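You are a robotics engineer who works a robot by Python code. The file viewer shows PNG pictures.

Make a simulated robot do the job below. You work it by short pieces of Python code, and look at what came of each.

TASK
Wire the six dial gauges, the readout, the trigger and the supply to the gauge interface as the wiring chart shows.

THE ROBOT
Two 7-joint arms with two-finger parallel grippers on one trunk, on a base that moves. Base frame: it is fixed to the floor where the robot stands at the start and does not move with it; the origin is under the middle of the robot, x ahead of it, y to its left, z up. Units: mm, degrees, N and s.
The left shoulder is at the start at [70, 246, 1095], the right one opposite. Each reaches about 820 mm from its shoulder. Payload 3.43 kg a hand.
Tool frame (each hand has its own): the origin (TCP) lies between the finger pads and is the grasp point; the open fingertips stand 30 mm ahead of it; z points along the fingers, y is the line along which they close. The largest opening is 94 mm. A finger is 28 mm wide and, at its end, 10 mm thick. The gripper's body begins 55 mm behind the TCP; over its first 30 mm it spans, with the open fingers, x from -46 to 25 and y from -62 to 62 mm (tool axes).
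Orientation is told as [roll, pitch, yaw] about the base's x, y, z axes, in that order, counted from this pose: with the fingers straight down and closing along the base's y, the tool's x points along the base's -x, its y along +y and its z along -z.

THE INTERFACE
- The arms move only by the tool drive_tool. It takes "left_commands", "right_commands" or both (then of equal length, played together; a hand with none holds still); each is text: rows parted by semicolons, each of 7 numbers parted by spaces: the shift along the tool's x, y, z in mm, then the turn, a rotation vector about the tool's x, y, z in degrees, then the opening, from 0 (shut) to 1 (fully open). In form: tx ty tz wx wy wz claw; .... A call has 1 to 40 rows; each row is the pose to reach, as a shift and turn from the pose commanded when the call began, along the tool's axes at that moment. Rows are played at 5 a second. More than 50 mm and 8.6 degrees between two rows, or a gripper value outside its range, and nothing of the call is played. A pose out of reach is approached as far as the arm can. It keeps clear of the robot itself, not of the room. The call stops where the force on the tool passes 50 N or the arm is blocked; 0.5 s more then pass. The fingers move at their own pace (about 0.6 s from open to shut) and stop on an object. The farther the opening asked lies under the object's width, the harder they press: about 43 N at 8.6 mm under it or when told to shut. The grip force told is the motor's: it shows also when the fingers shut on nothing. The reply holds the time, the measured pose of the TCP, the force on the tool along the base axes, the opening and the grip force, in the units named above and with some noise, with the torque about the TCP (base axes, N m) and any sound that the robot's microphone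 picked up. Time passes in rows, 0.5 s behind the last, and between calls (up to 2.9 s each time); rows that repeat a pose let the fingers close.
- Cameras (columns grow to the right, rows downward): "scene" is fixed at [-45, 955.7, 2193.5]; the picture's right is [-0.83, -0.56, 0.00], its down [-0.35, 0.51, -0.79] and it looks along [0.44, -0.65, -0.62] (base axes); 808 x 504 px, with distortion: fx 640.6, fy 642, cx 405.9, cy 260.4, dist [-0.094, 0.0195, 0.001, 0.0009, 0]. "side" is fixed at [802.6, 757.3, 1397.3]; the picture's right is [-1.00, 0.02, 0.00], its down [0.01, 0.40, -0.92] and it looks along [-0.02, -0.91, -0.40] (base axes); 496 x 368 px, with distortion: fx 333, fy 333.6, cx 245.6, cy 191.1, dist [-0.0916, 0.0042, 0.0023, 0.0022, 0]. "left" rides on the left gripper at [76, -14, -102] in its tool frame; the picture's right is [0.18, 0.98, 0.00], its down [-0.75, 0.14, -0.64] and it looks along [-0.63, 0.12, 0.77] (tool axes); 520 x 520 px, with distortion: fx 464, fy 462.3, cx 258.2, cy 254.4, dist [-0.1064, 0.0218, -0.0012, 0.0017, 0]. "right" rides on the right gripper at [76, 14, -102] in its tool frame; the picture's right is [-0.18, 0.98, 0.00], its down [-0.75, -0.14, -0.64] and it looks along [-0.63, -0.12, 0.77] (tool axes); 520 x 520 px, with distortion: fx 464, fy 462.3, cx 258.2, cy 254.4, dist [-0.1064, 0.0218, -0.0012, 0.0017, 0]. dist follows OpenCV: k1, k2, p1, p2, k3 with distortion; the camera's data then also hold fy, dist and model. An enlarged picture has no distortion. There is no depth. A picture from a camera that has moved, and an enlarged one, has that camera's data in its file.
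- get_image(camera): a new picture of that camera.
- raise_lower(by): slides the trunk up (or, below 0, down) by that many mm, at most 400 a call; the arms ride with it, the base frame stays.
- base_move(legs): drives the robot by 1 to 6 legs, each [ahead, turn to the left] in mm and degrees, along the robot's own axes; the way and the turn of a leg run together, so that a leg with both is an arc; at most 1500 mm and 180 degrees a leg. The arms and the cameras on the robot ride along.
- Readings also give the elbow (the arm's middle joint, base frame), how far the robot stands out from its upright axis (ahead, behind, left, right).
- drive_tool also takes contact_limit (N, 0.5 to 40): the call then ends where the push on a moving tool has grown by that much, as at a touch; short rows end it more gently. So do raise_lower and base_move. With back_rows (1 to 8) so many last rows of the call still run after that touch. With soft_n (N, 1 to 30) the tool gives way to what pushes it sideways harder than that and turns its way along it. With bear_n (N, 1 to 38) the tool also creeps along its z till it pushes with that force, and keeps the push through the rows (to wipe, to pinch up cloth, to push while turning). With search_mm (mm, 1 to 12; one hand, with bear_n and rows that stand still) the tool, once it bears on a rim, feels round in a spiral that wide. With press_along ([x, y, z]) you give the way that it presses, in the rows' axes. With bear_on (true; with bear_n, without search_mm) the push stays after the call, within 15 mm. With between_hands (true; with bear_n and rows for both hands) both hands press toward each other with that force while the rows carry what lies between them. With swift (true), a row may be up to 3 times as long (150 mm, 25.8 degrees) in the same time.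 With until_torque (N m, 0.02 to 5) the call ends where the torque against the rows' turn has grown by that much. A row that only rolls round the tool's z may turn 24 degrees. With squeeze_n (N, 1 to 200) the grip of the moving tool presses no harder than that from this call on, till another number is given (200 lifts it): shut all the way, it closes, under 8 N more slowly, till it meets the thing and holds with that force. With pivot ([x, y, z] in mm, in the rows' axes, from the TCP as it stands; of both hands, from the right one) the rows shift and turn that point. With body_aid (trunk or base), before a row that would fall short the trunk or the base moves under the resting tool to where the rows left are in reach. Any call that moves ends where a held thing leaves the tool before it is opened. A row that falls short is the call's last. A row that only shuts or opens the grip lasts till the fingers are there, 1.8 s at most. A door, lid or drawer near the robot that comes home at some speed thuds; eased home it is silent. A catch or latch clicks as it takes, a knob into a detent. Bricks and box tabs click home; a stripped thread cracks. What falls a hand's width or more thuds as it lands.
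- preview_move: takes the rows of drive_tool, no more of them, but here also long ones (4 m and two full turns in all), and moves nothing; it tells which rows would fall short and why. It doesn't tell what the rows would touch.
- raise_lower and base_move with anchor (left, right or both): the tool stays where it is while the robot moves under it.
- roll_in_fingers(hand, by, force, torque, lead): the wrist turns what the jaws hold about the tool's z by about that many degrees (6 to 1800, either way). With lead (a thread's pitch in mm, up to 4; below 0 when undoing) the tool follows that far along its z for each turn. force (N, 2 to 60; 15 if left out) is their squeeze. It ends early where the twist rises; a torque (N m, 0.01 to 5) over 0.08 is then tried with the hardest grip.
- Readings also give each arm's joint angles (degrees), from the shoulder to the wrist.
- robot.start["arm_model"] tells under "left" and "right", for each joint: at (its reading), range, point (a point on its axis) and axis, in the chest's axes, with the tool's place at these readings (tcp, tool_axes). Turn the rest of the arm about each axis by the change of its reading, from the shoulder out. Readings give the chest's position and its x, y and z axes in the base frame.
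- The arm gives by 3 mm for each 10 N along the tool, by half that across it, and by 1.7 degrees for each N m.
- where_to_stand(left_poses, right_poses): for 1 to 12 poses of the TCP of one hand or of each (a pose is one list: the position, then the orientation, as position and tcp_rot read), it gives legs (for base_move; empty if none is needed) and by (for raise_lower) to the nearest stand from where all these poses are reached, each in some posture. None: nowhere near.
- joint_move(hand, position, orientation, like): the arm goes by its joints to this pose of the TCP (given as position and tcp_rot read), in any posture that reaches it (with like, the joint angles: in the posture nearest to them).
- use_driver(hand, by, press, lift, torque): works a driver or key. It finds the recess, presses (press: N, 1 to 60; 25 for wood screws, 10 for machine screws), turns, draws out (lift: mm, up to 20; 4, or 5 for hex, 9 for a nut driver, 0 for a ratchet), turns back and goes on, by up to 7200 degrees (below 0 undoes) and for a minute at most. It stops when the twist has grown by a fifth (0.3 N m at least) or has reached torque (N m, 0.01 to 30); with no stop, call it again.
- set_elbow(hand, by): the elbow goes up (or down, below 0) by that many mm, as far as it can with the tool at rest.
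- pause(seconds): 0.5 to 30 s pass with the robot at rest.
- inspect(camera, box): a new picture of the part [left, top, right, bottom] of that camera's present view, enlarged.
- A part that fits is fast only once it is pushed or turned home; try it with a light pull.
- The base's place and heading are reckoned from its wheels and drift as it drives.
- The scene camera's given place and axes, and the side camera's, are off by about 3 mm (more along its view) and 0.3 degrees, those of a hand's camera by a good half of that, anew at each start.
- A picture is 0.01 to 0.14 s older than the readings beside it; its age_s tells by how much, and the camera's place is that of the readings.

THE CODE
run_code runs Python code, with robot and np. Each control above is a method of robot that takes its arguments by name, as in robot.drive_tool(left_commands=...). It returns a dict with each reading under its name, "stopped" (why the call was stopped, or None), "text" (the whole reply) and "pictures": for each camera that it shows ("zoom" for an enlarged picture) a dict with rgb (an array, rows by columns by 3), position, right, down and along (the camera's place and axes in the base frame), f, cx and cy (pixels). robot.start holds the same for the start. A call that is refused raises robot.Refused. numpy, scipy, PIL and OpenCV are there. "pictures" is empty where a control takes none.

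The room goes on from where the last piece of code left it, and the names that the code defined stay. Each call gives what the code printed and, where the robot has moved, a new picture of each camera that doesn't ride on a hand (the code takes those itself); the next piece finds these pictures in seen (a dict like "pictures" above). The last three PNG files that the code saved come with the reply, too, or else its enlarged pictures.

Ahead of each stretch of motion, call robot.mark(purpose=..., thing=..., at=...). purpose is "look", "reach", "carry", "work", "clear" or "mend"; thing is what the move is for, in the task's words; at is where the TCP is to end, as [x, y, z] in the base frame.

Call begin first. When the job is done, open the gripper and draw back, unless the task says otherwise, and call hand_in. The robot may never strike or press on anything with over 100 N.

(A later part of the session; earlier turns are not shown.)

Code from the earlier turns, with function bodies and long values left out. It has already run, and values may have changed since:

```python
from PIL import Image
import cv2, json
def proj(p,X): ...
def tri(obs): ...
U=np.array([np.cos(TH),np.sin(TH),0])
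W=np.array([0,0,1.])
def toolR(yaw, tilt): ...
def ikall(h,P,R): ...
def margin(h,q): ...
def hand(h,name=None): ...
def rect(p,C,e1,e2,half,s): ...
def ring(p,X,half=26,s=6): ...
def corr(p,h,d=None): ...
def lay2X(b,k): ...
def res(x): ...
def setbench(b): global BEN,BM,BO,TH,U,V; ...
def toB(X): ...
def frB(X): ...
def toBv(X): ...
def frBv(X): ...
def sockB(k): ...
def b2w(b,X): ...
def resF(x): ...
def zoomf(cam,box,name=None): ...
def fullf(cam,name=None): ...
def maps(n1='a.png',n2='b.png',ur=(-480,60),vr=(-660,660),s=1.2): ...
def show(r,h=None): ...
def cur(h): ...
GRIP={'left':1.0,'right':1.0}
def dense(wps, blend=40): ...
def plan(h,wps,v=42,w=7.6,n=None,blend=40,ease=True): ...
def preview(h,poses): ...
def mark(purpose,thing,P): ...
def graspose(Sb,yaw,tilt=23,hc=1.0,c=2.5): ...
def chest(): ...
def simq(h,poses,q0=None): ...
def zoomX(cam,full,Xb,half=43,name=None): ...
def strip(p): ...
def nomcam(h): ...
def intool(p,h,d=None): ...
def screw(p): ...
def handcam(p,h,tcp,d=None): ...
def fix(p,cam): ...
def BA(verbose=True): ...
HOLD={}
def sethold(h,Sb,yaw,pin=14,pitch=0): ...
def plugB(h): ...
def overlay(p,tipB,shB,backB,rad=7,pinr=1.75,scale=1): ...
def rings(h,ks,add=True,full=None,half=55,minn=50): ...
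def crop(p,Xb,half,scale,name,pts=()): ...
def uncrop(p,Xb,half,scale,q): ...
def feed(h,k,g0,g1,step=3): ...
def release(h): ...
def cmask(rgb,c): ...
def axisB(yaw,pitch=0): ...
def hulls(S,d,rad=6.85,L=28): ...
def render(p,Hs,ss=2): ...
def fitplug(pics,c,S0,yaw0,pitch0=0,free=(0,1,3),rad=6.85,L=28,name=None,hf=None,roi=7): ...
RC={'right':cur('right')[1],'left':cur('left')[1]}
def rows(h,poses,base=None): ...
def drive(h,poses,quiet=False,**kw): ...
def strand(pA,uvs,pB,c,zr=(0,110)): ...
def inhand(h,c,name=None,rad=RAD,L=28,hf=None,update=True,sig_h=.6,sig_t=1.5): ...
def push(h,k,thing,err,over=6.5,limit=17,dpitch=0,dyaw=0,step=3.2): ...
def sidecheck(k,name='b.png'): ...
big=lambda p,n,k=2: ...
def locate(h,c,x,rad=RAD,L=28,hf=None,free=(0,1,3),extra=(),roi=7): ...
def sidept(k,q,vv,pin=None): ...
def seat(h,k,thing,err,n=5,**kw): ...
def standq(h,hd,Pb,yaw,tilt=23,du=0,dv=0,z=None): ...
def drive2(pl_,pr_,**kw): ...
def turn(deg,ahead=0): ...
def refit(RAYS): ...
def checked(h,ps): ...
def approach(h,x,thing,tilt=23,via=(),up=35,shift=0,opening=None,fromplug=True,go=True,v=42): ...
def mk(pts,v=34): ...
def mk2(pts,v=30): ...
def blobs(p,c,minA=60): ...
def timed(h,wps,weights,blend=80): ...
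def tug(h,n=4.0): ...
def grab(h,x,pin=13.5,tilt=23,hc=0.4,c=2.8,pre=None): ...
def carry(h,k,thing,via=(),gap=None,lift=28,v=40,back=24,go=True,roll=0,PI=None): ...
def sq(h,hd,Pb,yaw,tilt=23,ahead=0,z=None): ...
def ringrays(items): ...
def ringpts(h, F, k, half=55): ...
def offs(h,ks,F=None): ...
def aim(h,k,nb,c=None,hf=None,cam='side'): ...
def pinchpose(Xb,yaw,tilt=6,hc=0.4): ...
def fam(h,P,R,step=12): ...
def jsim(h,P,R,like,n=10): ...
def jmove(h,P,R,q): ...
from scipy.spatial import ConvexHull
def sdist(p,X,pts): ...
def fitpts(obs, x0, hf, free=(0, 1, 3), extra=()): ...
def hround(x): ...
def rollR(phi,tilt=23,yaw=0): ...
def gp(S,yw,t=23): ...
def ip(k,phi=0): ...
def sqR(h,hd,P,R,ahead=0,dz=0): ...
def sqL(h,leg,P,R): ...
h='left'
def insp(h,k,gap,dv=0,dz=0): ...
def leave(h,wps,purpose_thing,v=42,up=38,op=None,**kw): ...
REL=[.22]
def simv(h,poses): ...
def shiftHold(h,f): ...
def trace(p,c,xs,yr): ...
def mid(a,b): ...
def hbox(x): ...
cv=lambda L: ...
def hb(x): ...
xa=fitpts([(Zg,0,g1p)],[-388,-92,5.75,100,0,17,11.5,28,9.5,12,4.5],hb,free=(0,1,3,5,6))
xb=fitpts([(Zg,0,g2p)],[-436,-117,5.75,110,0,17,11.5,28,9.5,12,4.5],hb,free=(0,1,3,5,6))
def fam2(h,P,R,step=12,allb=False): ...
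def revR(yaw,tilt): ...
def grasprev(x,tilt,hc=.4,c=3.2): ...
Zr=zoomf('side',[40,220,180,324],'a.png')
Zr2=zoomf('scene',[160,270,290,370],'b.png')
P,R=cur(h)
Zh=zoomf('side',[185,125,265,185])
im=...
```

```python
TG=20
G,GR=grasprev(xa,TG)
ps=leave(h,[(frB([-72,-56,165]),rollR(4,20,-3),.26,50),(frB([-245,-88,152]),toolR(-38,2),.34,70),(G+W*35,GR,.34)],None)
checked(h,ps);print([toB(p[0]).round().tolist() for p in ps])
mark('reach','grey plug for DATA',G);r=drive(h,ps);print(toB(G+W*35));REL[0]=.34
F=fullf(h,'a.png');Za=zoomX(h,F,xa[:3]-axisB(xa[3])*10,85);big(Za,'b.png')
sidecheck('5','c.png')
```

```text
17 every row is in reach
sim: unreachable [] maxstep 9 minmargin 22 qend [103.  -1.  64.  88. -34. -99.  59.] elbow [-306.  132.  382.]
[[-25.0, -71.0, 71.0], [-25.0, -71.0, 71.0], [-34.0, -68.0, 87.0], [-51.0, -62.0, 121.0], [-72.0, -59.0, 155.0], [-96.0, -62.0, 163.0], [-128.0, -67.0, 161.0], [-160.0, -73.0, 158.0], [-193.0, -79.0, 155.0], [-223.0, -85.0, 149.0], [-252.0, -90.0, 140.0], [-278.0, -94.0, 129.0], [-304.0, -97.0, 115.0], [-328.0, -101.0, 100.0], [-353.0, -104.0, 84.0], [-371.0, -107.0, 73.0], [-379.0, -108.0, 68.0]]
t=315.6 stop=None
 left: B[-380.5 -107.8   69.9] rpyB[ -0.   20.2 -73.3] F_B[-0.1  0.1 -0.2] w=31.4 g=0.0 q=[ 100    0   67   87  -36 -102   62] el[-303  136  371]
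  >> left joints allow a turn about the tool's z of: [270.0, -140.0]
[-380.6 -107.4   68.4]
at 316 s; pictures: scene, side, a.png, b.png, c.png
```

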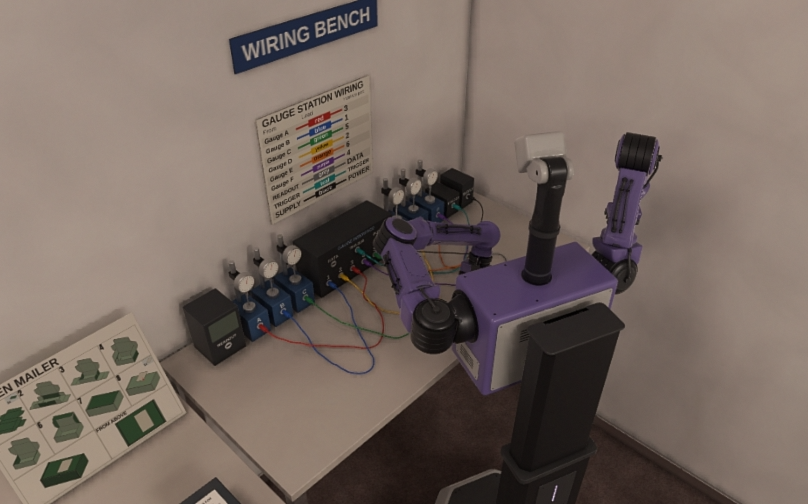

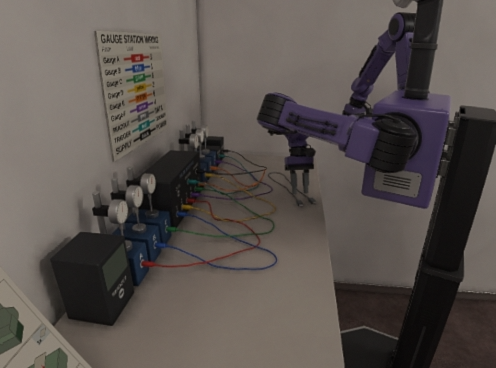

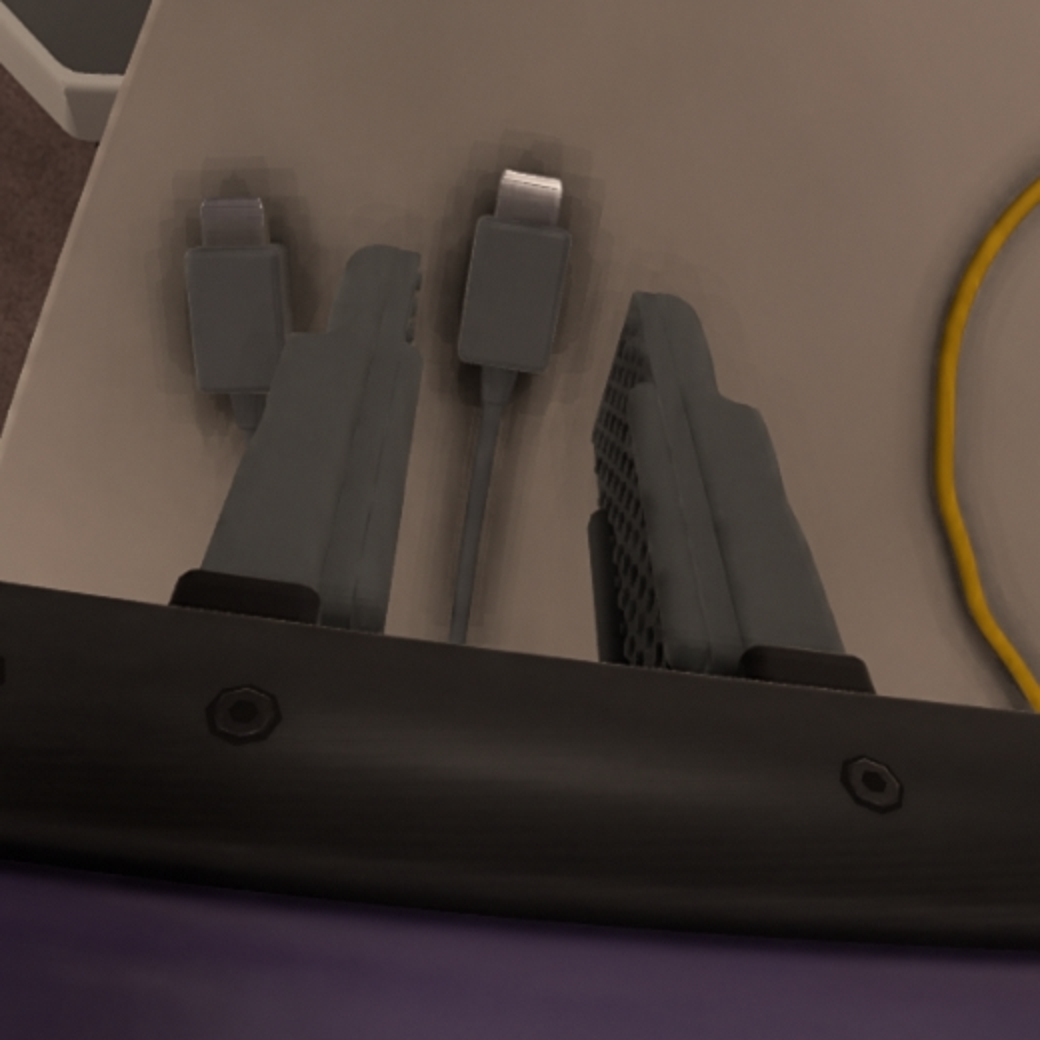

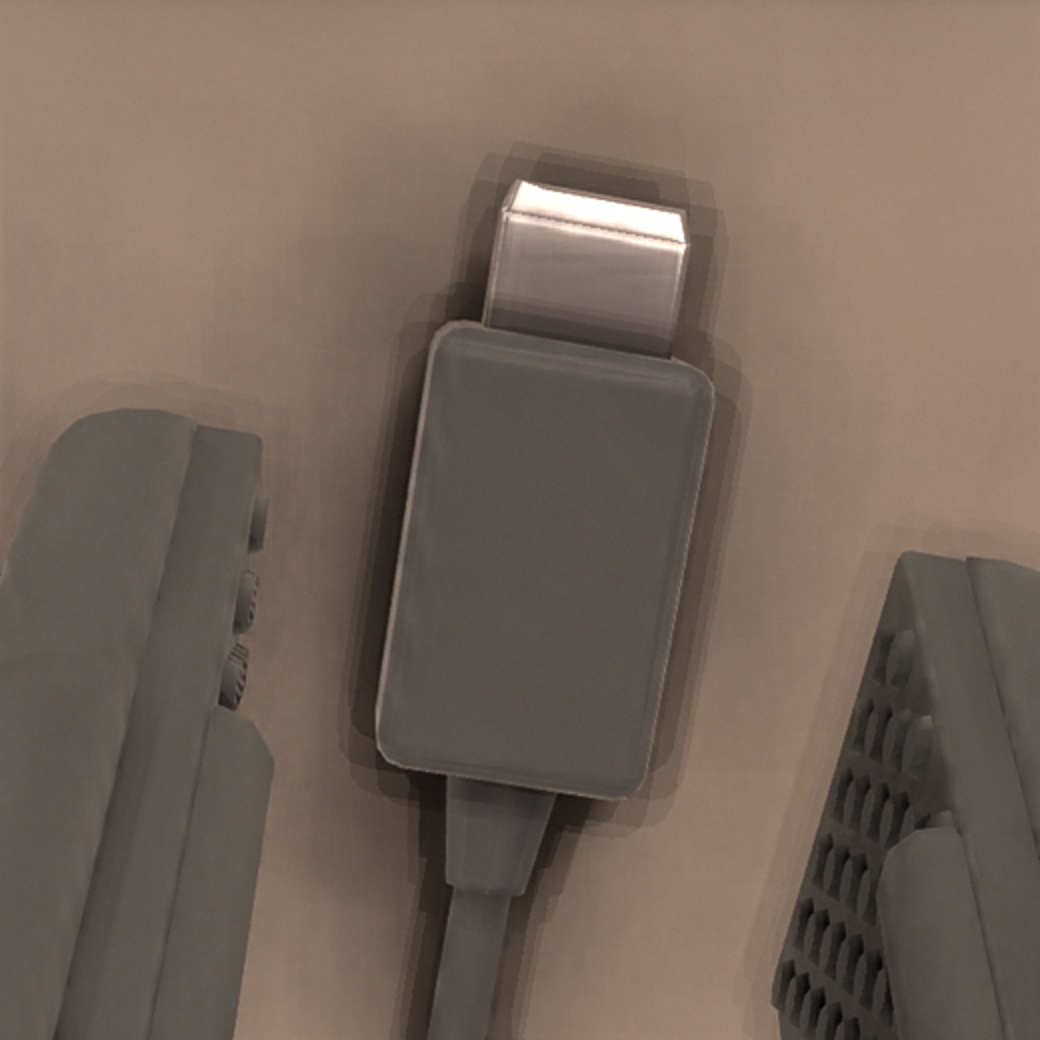

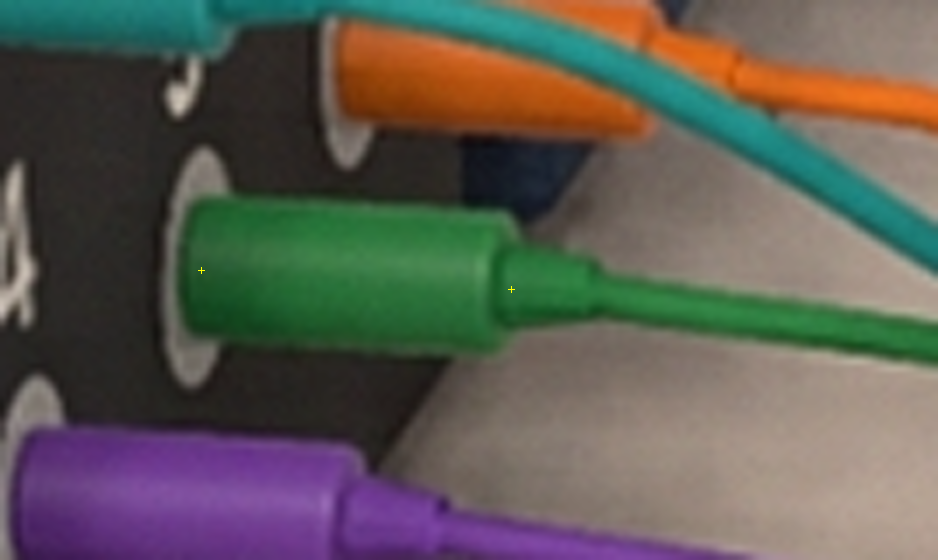

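```python
c2=lambda L:np.array(L)/2-.25
bp=c2([(433,340),(415,470),(395,610),(377,745),(714,390),(695,520),(670,660),(645,780),(455,321),(480,321),(675,358),(700,368),(395,765),(440,771),(560,792),(625,799)])
tp=c2([(485,315),(502,210),(670,350),(687,240),(525,181),(600,196),(680,211)])
xa=fitpts([(Za,0,bp),(Za,1,tp)],[-388,-82,5.8,106.5,0,17.4,11.6,28,9.5,12,4.5],hbox,free=(0,1,3,5,7,8,9))
Zb=zoomX(h,F,xb[:3]-axisB(xb[3])*10,85);big(Zb,'a.png')
```

```text
fit [-387.53, -79.48, 5.8, 107.33, 0.0, 17.81, 11.6, 27.86, 9.08, 11.94, 4.5] res 0.08 0.23
at 316 s; pictures: a.png
```

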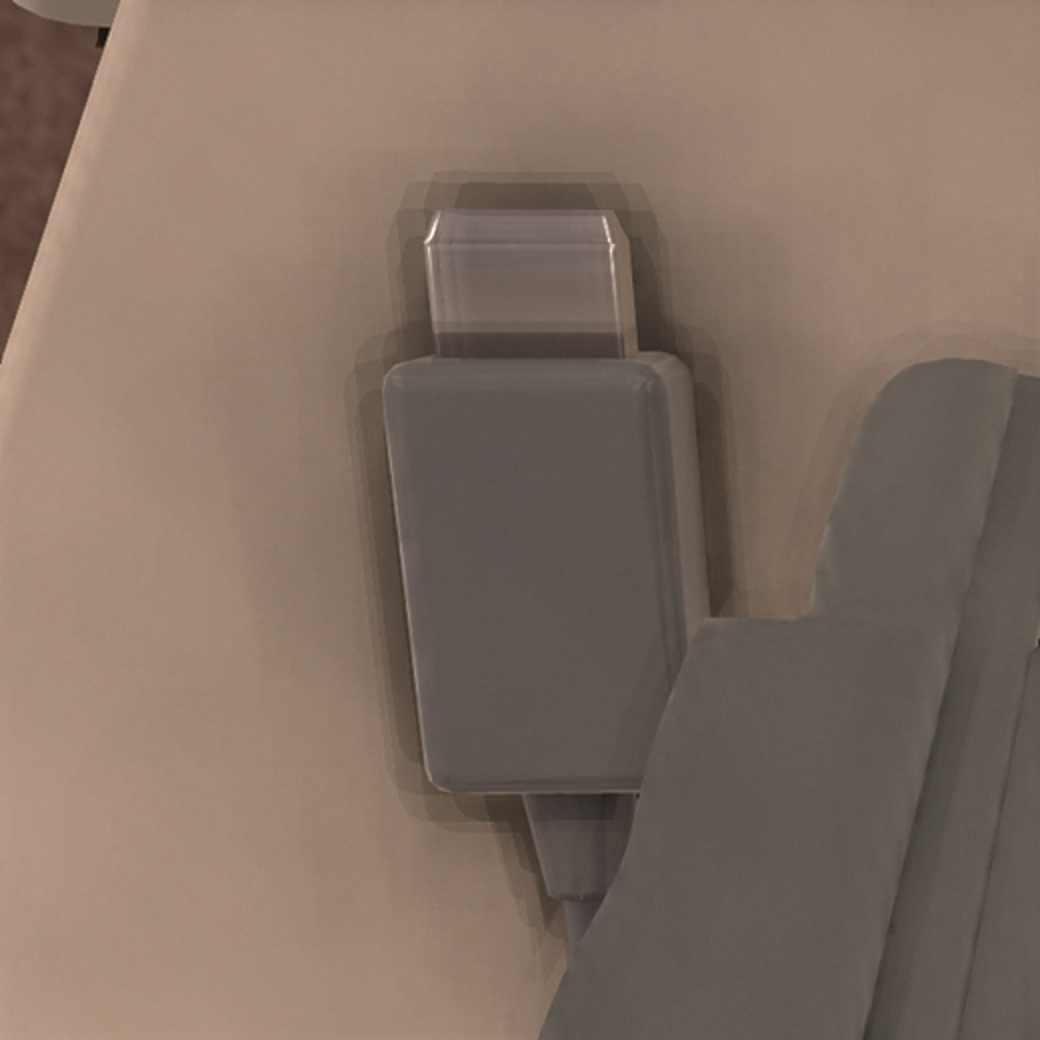

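```python
def insp(h,k,gap,dv=0,dz=0):
    H=HOLD[h];R=revR(0,180-H['tilt']) if H['tilt']>90 else rollR(H.get('roll',0),H['tilt']);return frB(sockB(k)+[-gap,dv,dz])-R@H['s'],R
def grabrev(h,x,tilt=20,hc=.4,c=2.6):
    G,GR=grasprev(x,tilt,hc,c)
    r=drive(h,plan(h,[(G,GR,GRIP[h])],v=18),quiet=True);P,R=cur(h);e=G-P;Fz=r[h+'_contact_force'][2];print('down: err',toBv(e),'Fz',Fz)
    e*=.6
    if Fz>2: e[2]=Fz*.3
    ps=[(P+e,RC[h],GRIP[h]*.88),(P+e,RC[h],0.)] if np.linalg.norm(e)>.7 else [(P,RC[h],0.)]
    r=drive(h,ps);print('target',toB(G));sethold(h,x[:3],x[3],9.1,0);return r
r=grabrev(h,xa,TG)
F=fullf(h,'a.png')
def boxover(p,S,yaw,pitch,name,scale=2,off=0):
    im=cv2.resize(np.clip(p['rgb'].astype(float)*1.7,0,255).astype(np.uint8),None,fx=scale,fy=scale,interpolation=cv2.INTER_CUBIC)
    for X in hbox(np.r_[S,yaw,pitch,17.8,11.6,27.9,9.1,12,4.5]):
        uv=(proj(p,frB(X-off))+.5)*scale-.5;hh_=ConvexHull(uv);cv2.polylines(im,[(uv[hh_.vertices]*16).astype(np.int32)],True,(255,255,0),1,cv2.LINE_AA,4)
    if name: Image.fromarray(im).save(name)
    return im
def plugpose(h):
    t,s_,b=plugB(h);d=(t-s_)/np.linalg.norm(t-s_);return s_,np.degrees(np.arctan2(d[1],d[0])),np.degrees(np.arcsin(d[2]))
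Za=zoomX(h,F,plugB(h)[1],75);_=boxover(Za,*plugpose(h),'b.png')
```

```text
down: err [ 1.2 -1.   0.5] Fz -0.3
t=317.7 stop=None
 left: B[-380.4 -105.6   33.8] rpyB[  0.1  20.4 -72.8] F_B[0.2 0.  0.3] w=16.4 g=43.3 q=[ 95  -1  65  86 -40 -99  61] el[-302  132  348]
  >> left joints allow a turn about the tool's z of: [270.0, -140.0]
target [-379.8 -104.3   33.4]
in hand: shoulder [15.6  0.8 35.7] axis tilt 159.6 yaw off -0.1
at 318 s; pictures: scene, side, a.png, b.png
```

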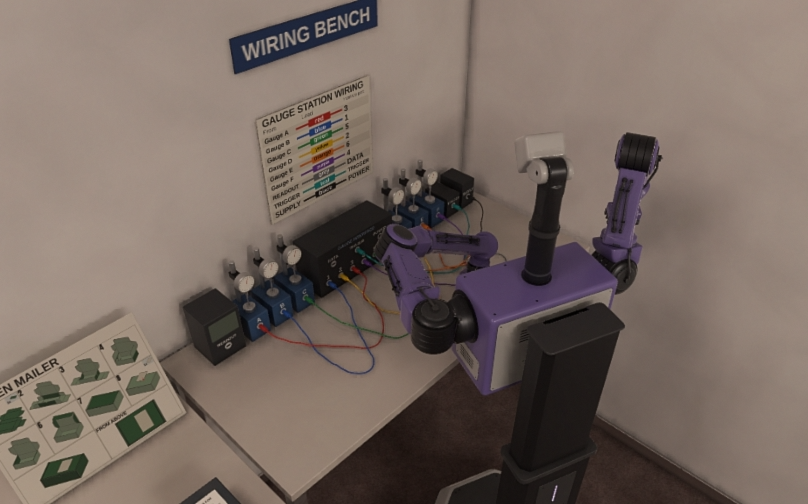

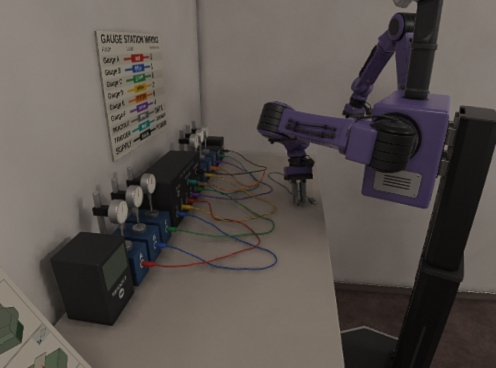

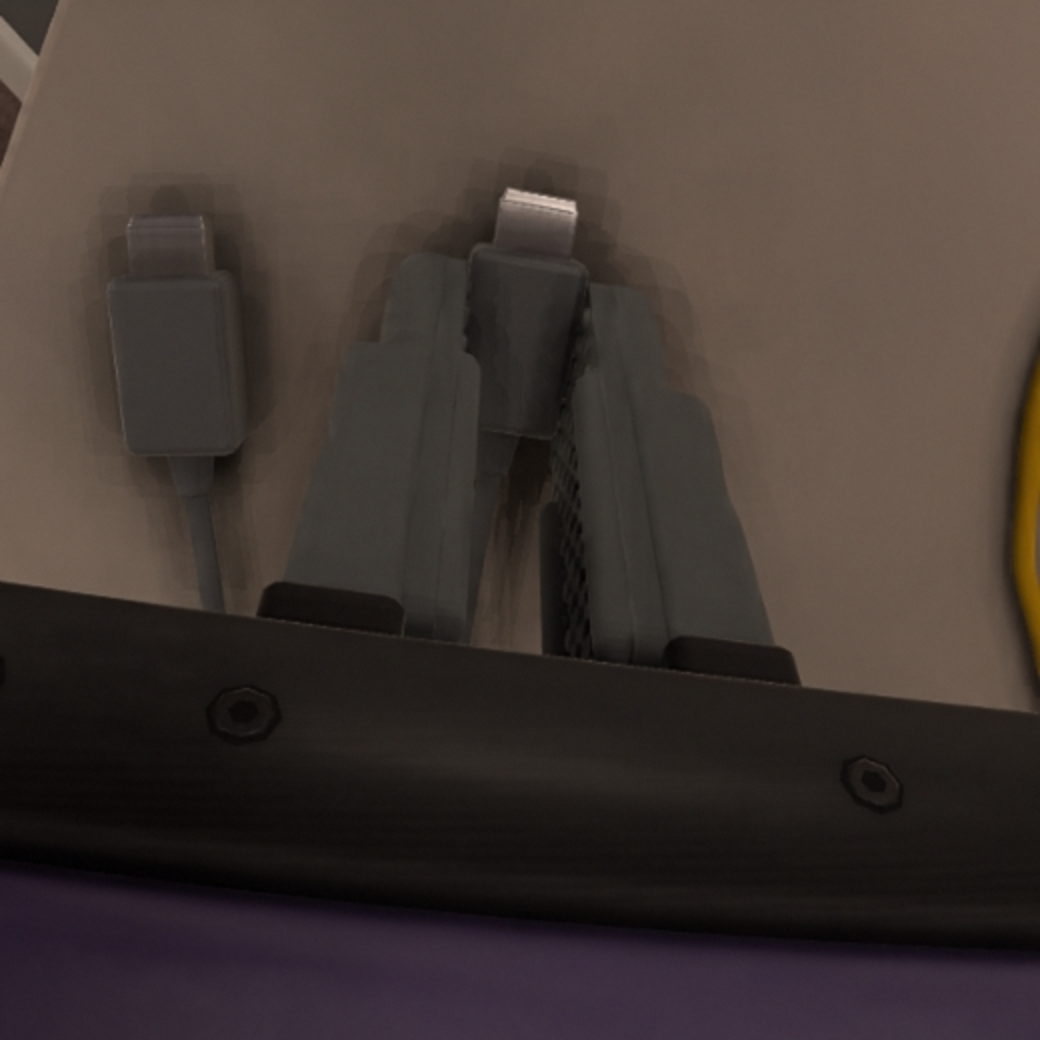

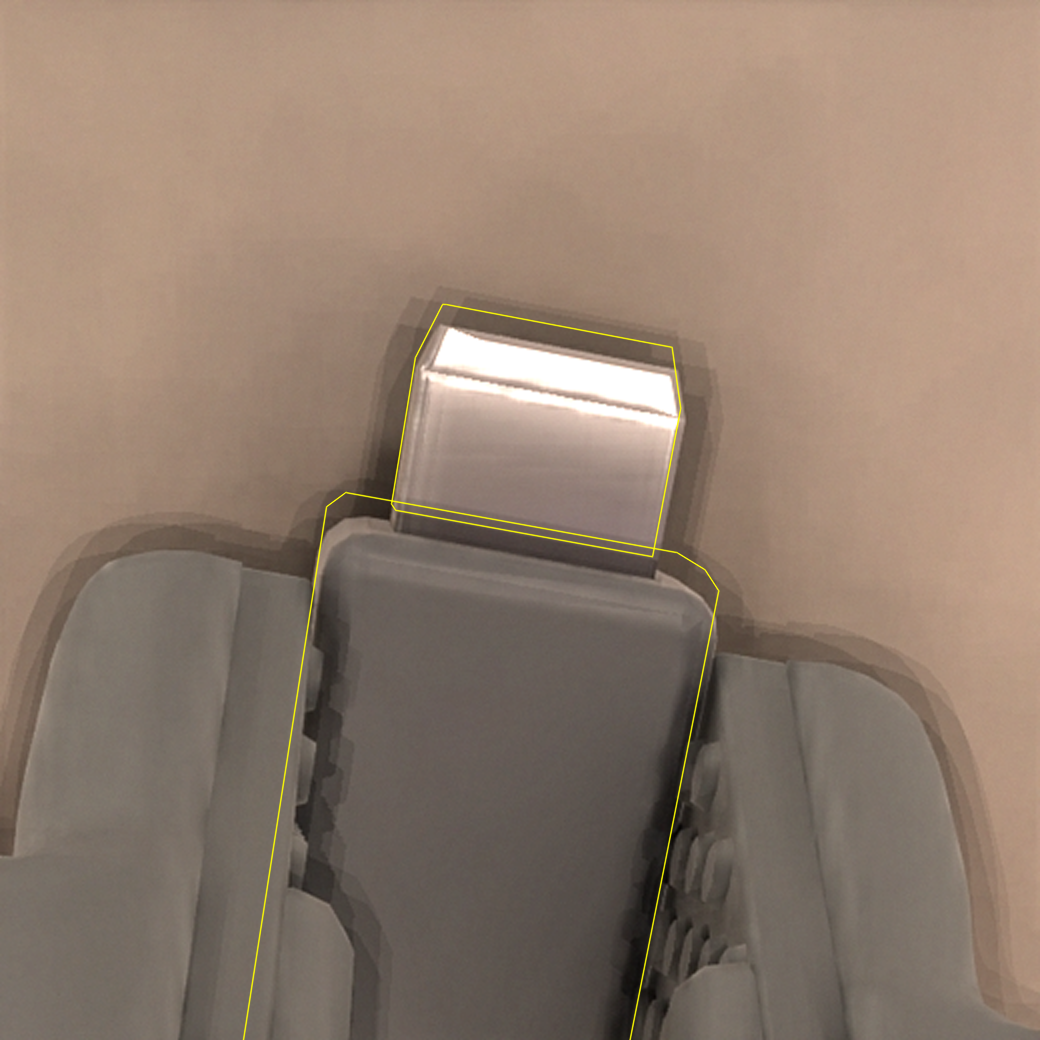

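```python
shiftHold(h,-1.05);HOLD[h]['roll']=0
tl=180-HOLD[h]['tilt'];P,R=cur(h);PI,RI=insp(h,'DATA',24)
wp=[(P+W*26+U*3,revR(106,tl),0,14),(frB([-335,-70,108]),revR(98,tl),0,50),(frB([-235,10,145]),revR(68,tl),0,60),(frB([-130,85,152]),revR(24,tl),0,50),(PI-U*22+W*3,revR(5,tl),0,18),(PI,RI,0)]
ps=plan(h,wp,v=38);checked(h,ps);simv(h,ps)
```

```text
18 every row is in reach
sim: unreachable [] maxstep 14 minmargin 22 qend [ 83.  51.  95.  93. -83. -97. -85.] elbow [-290.  388.  314.]
[-378. -105.   50.] [  98.   -1.   65.   86.  -38. -100.   61.] 22 [-303.  134.  360.]
[-363.  -94.   76.] [ 100.    3.   66.   89.  -36. -104.   58.] 25 [-297.  150.  376.]
[-342.  -76.   98.] [ 103.    7.   67.   92.  -35. -107.   55.] 30 [-290.  172.  390.]
[-321.  -59.  112.] [ 105.   11.   67.   95.  -36. -109.   49.] 34 [-285.  191.  399.]
[-298.  -41.  122.] [ 107.   15.   67.   97.  -38. -110.   41.] 37 [-282.  211.  406.]
[-274.  -21.  130.] [ 108.   19.   66.   99.  -40. -111.   32.] 42 [-279.  233.  412.]
[-250.   -2.  138.] [ 107.   25.   69.  101.  -44. -115.   25.] 43 [-274.  259.  403.]
[-228.   14.  143.] [ 104.   29.   72.  102.  -48. -118.   18.] 41 [-272.  282.  392.]
[-211.   27.  146.] [ 102.   33.   75.  104.  -52. -120.   10.] 40 [-270.  301.  379.]
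[-194.   39.  148.] [  98.   37.   79.  105.  -56. -122.    2.] 39 [-271.  320.  366.]
[-177.   52.  149.] [  95.   41.   83.  105.  -61. -123.   -8.] 38 [-273.  337.  351.]
[-159.   64.  150.] [  91.   45.   88.  106.  -65. -122.  -19.] 38 [-277.  354.  337.]
[-143.   75.  151.] [  86.   47.   94.  106.  -70. -122.  -30.] 37 [-282.  369.  322.]
[-125.   84.  149.] [  86.   50.   94.  105.  -74. -116.  -43.] 38 [-286.  380.  322.]
[-101.   92.  144.] [  85.   52.   94.  102.  -78. -109.  -57.] 41 [-289.  388.  320.]
[-79.  98. 138.] [  84.   52.   94.   99.  -81. -103.  -70.] 44 [-291.  392.  317.]
[-60. 100. 134.] [ 84.  52.  95.  95. -83. -99. -81.] 48 [-291.  390.  315.]
[-50. 100. 133.] [ 83.  51.  95.  93. -83. -97. -85.] 51 [-290.  388.  314.]
at 318 s; pictures: scene, side
```

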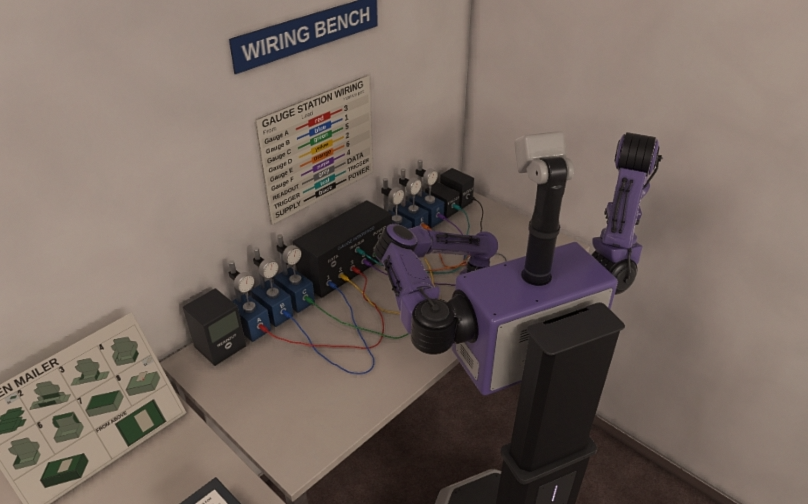

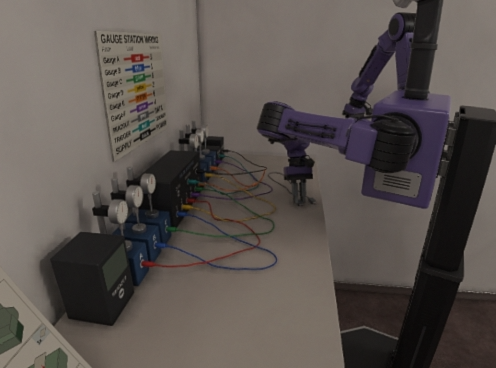

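```python
mark('carry','grey plug to DATA',insp(h,'DATA',0)[0]);r=drive(h,ps);print(toB(PI),plugB(h))
def aimrev(h,k):
    F=fullf(h,'c.png');C=sockB(k)+[-14,0,0];Za=zoomX(h,F,C,85);S,yw,pt=plugpose(h);im=boxover(Za,S,yw,pt,None)
    t=np.linspace(0,2*np.pi,60)[:,None]
    for q in proj(Za,frB(sockB(k)+10.53*(np.cos(t)*np.array([0,1,0])+np.sin(t)*np.array([0,0,1])))): cv2.circle(im,(int(q[0]*2+1),int(q[1]*2+1)),1,(0,255,255),-1)
    Image.fromarray(im).save('a.png')
    Zs=zoomX('side',fullf('side'),sockB(k)+[-26,0,0],41);sc=Zs['f']/np.linalg.norm(Zs['position']-frB(C));half=int(42*sc);k_=900//(2*half)+1
    crop(Zs,sockB(k)+[-26,0,0],half,k_,'b.png',list(plugB(h))+[sockB(k)]+[plugB(h)[0]+[-2.3,6,z] for z in(-2.25,2.25)])
    q=lambda X:proj(Zs,frB(X))*k_;t=plugB(h)[0]
    print('pose',S,yw,pt,'px per mm: up',(q(t+[0,0,1])-q(t)),'left',(q(t+[0,1,0])-q(t)),'fwd',(q(t+[1,0,0])-q(t)))
    return Za,Zs
Za,Zs=aimrev(h,'DATA')
```

```text
t=321.8 stop=None
 left: B[-48.6 102.7 130.1] rpyB[   0.4   20.5 -180. ] F_B[ 0.  -0.6  0.7] w=16.4 g=42.2 q=[ 86  52  92  92 -82 -95 -86] el[-290  386  314]
  >> left joints allow a turn about the tool's z of: [80.0, -260.0]
[-50. 100. 133.] (array([-13.4, 102.5, 102.2]), array([-22.5, 102.5, 102.1]), array([-50.5, 102.6, 102.1]))
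pose [-22.5 102.5 102.1] -0.12359521839037609 0.10066390250220676 px per mm: up [ -0.9 -10.4] left [-3.6  4.7] fwd [-11.   -0.7]
at 322 s; pictures: scene, side, c.png, a.png, b.png
```

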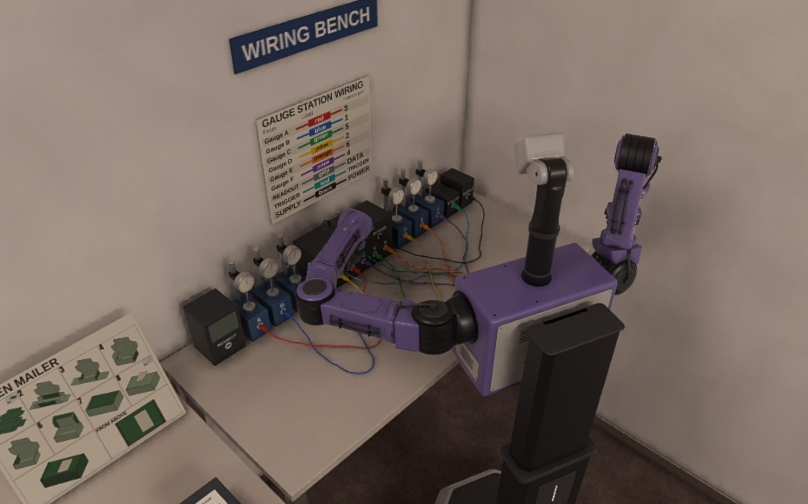

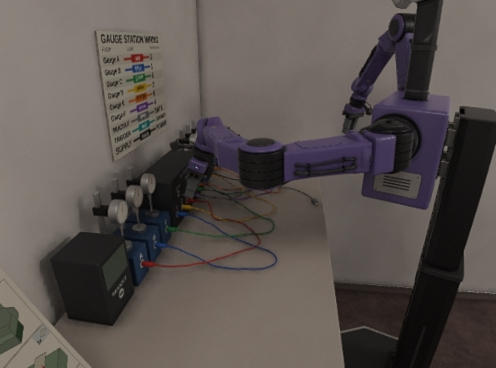

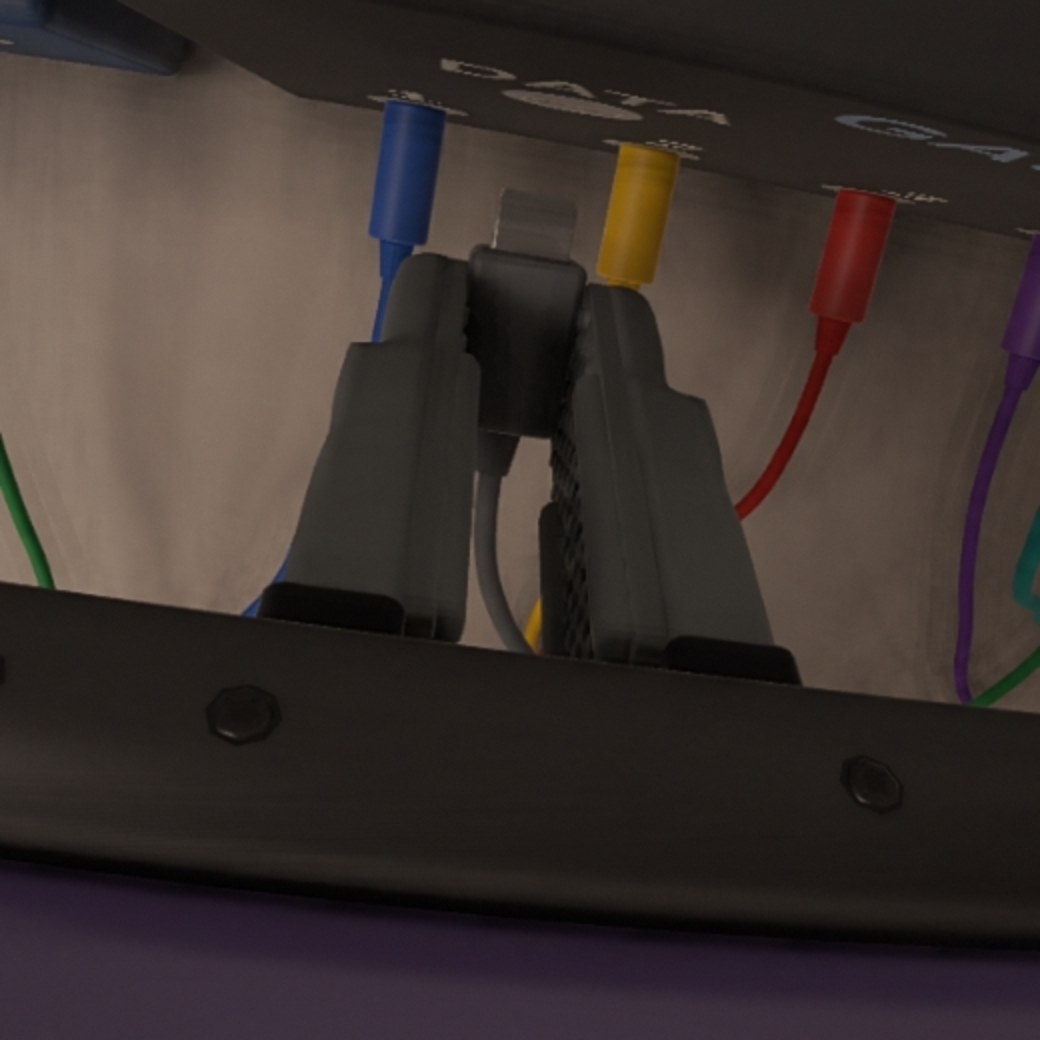

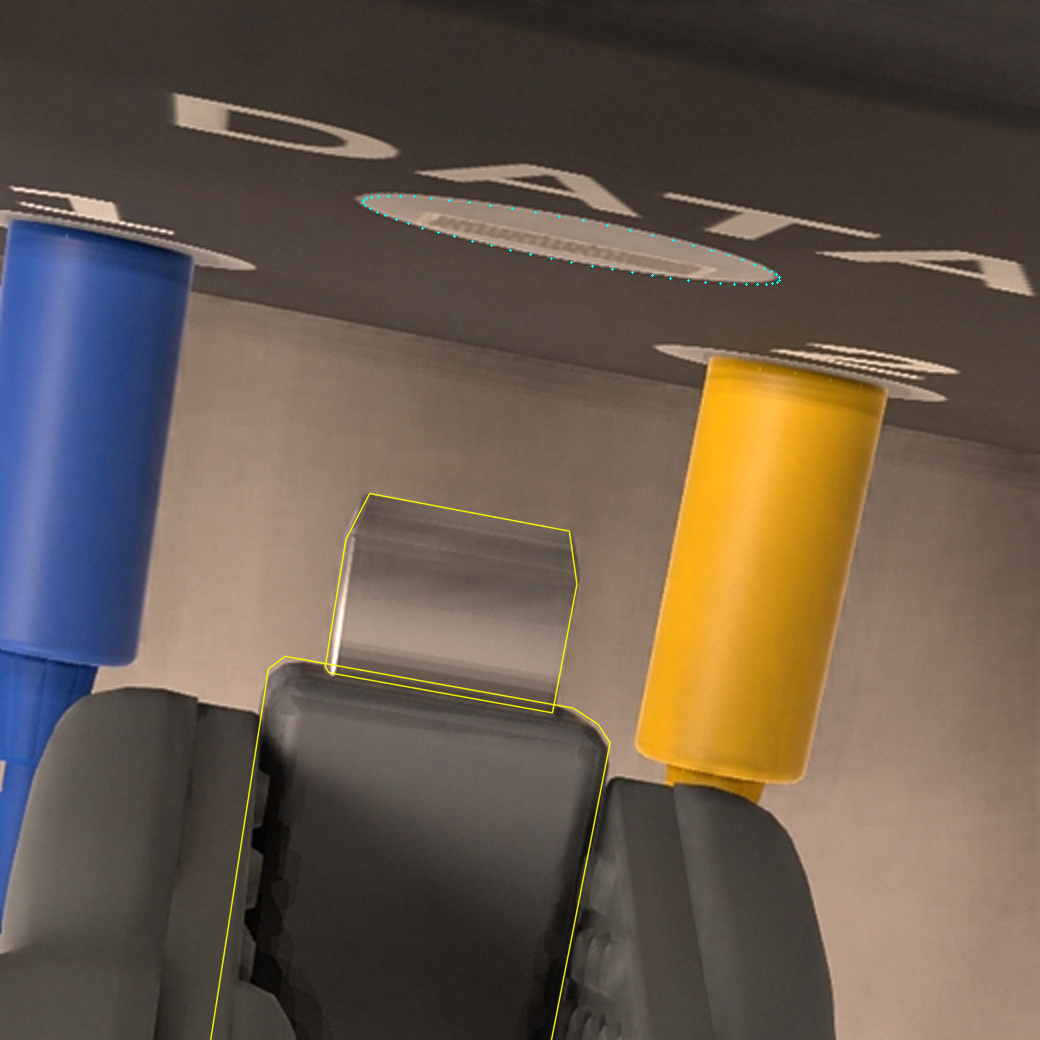

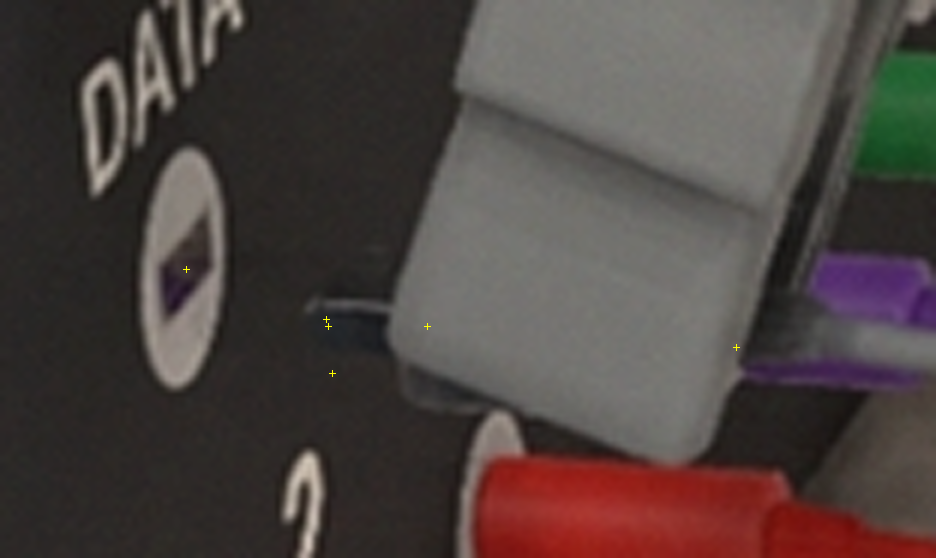

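```python
r=seat(h,'DATA','grey plug into DATA',[-13.4,2.45,-0.55],n=5)
F=fullf(h,'a.png')
Zg=zoomf('side',[240,160,340,235],'c.png')
```

```text
t=324.3 stop=None
 left: B[-23.8  99.  131. ] rpyB[  0.4  19.8 179.9] F_B[-12.7   3.4  -0.3] w=16.4 g=43.0 q=[ 86  48  92  85 -81 -94 -91] el[-285  372  315]
  >> left joints allow a turn about the tool's z of: [80.0, -260.0]
  >> heard: snap
moved [24.8 -3.7  0.9] wanted [22.5 -2.5  0.6] plug [  1.9  98.8 102.7]
t=325.2 stop=None
 left: B[-24.2  99.  130.6] rpyB[   0.4   20.7 -179.8] F_B[ 6.6 -0.5  0.2] w=16.4 g=42.8 q=[ 84  49  94  87 -84 -95 -89] el[-283  378  315]
  >> left joints allow a turn about the tool's z of: [80.0, -260.0]
pull moved [-0.4 -0.1 -0.4]
at 325 s; pictures: scene, side, b.png, a.png, c.png
```

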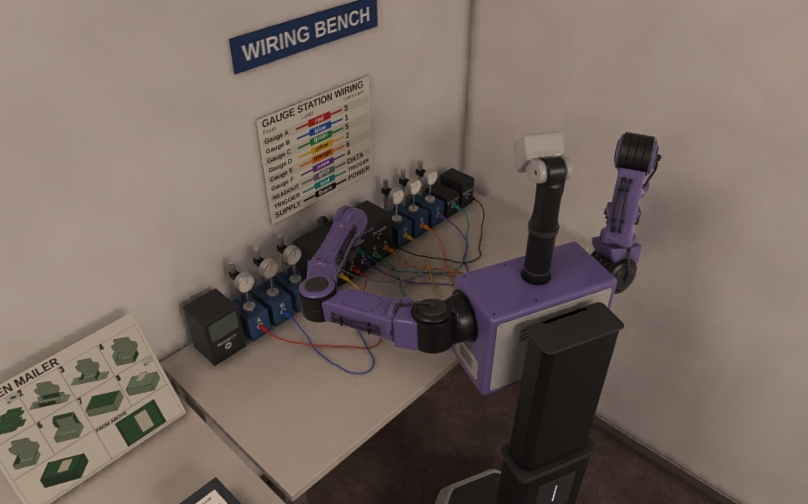

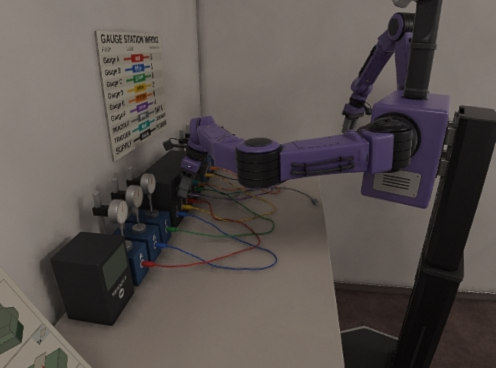

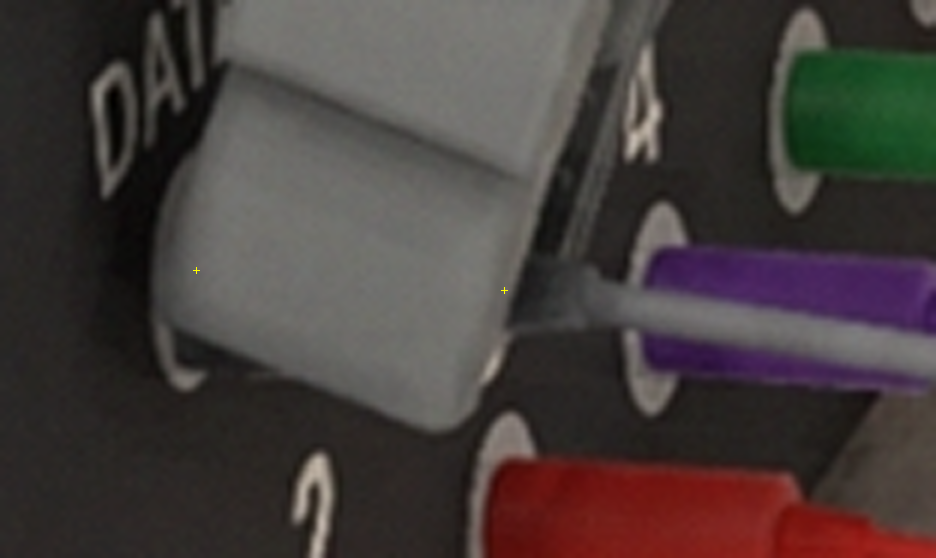

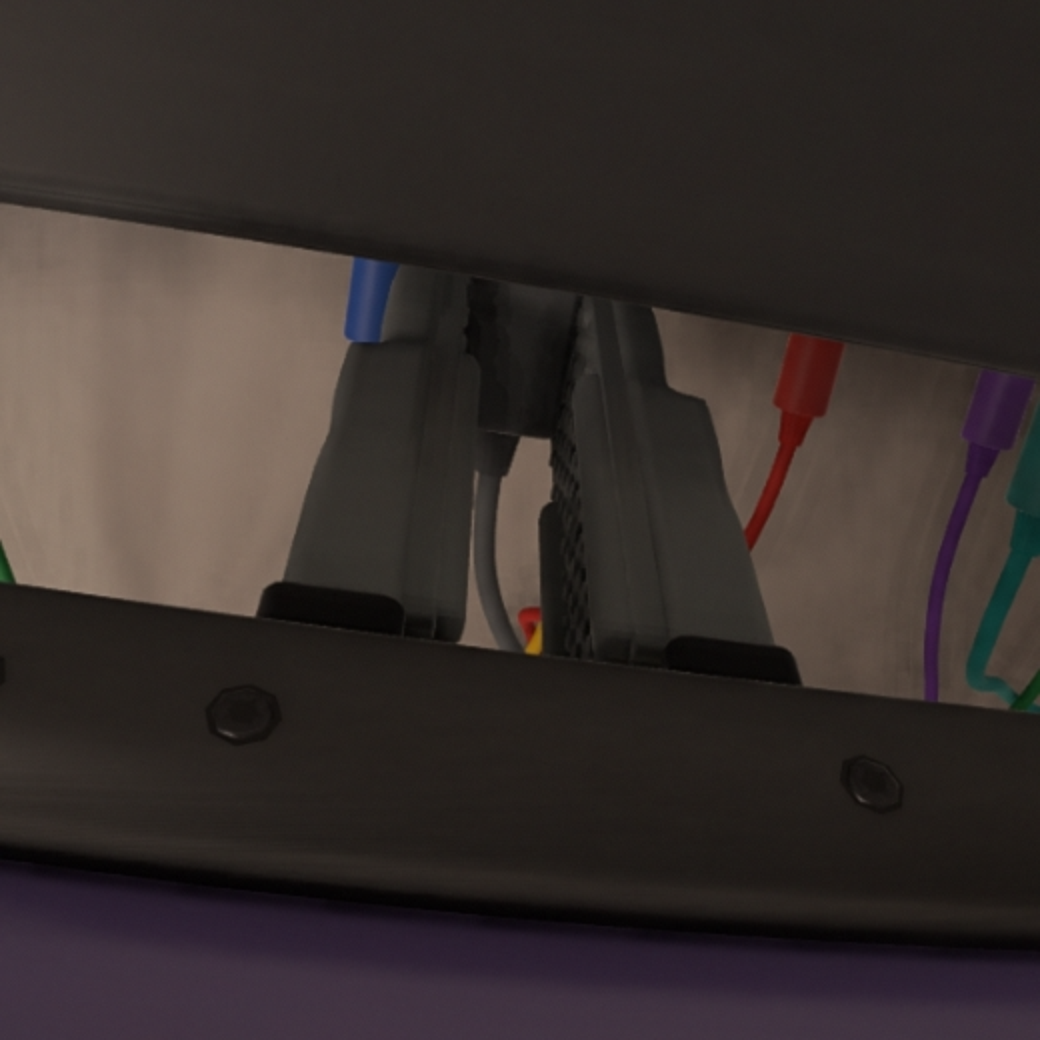

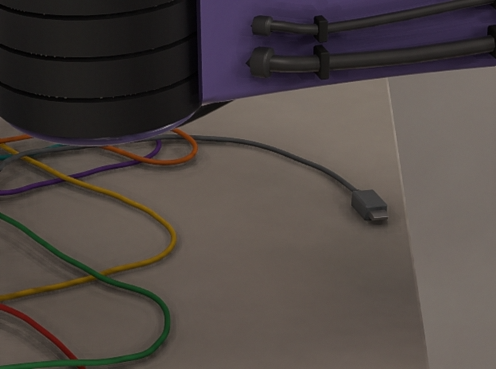

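```python
Zg=zoomf('side',[295,186,335,216],'c.png')
im=cv2.resize(np.clip(Zg['rgb'][120:270,120:410].astype(float)*2,0,255).astype(np.uint8),None,fx=4,fy=4,interpolation=cv2.INTER_CUBIC)
boxover(Zg,xb[:3],xb[3],0,'a.png')
G,GR=grasprev(xb,TG)
ps=leave(h,[(frB([-120,80,178]),revR(20,TG),.34,50),(frB([-290,-45,150]),revR(76,TG),.34,70),(G+W*35,GR,.34)],None)
checked(h,ps);simv(h,ps)
```

```text
20 every row is in reach
sim: unreachable [] maxstep 16 minmargin 15 qend [102.  -8.  65.  85. -32. -96.  68.] elbow [-323.  106.  380.]
[-21.  99. 131.] [ 83.  48.  96.  85. -84. -96. -90.] 50 [-283.  372.  310.]
[-21.  99. 131.] [ 83.  48.  96.  85. -84. -96. -90.] 50 [-283.  372.  310.]
[-29.  99. 147.] [ 84.  49.  96.  88. -82. -98. -88.] 50 [-284.  377.  317.]
[-49.  96. 168.] [  87.   50.   96.   92.  -78. -103.  -80.] 50 [-285.  382.  325.]
[-78.  89. 172.] [  87.   50.   96.   97.  -76. -110.  -65.] 46 [-285.  381.  328.]
[-110.   78.  175.] [  88.   49.   95.  102.  -72. -117.  -49.] 42 [-283.  375.  330.]
[-134.   66.  175.] [  93.   46.   89.  104.  -67. -118.  -36.] 40 [-279.  363.  346.]
[-154.   52.  172.] [  97.   43.   84.  104.  -63. -119.  -24.] 39 [-275.  347.  360.]
[-176.   36.  168.] [ 100.   38.   80.  104.  -58. -119.  -13.] 40 [-272.  326.  374.]
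[-199.   19.  165.] [ 103.   34.   76.  103.  -54. -119.   -2.] 40 [-271.  304.  387.]
[-221.    3.  161.] [ 106.   29.   73.  102.  -49. -118.    7.] 41 [-272.  280.  400.]
[-244.  -14.  157.] [ 108.   24.   70.  101.  -45. -115.   16.] 43 [-276.  256.  411.]
[-265.  -29.  151.] [ 110.   19.   68.   99.  -41. -112.   23.] 41 [-281.  233.  422.]
[-286.  -44.  144.] [ 112.   14.   65.   97.  -37. -109.   29.] 37 [-288.  211.  430.]
[-315.  -64.  132.] [ 110.    9.   66.   95.  -35. -108.   39.] 32 [-292.  187.  422.]
[-342.  -81.  117.] [ 108.    5.   66.   93.  -34. -106.   47.] 28 [-297.  165.  413.]
[-368.  -99.  101.] [ 106.    1.   66.   90.  -33. -103.   54.] 23 [-304.  145.  402.]
[-394. -116.   85.] [ 104.   -3.   65.   88.  -32. -100.   61.] 19 [-312.  126.  392.]
[-414. -129.   73.] [102.  -6.  65.  85. -32. -97.  66.] 16 [-320.  112.  384.]
[-421. -134.   68.] [102.  -8.  65.  85. -32. -96.  68.] 15 [-323.  106.  380.]
at 325 s; pictures: scene, side, c.png, a.png
```

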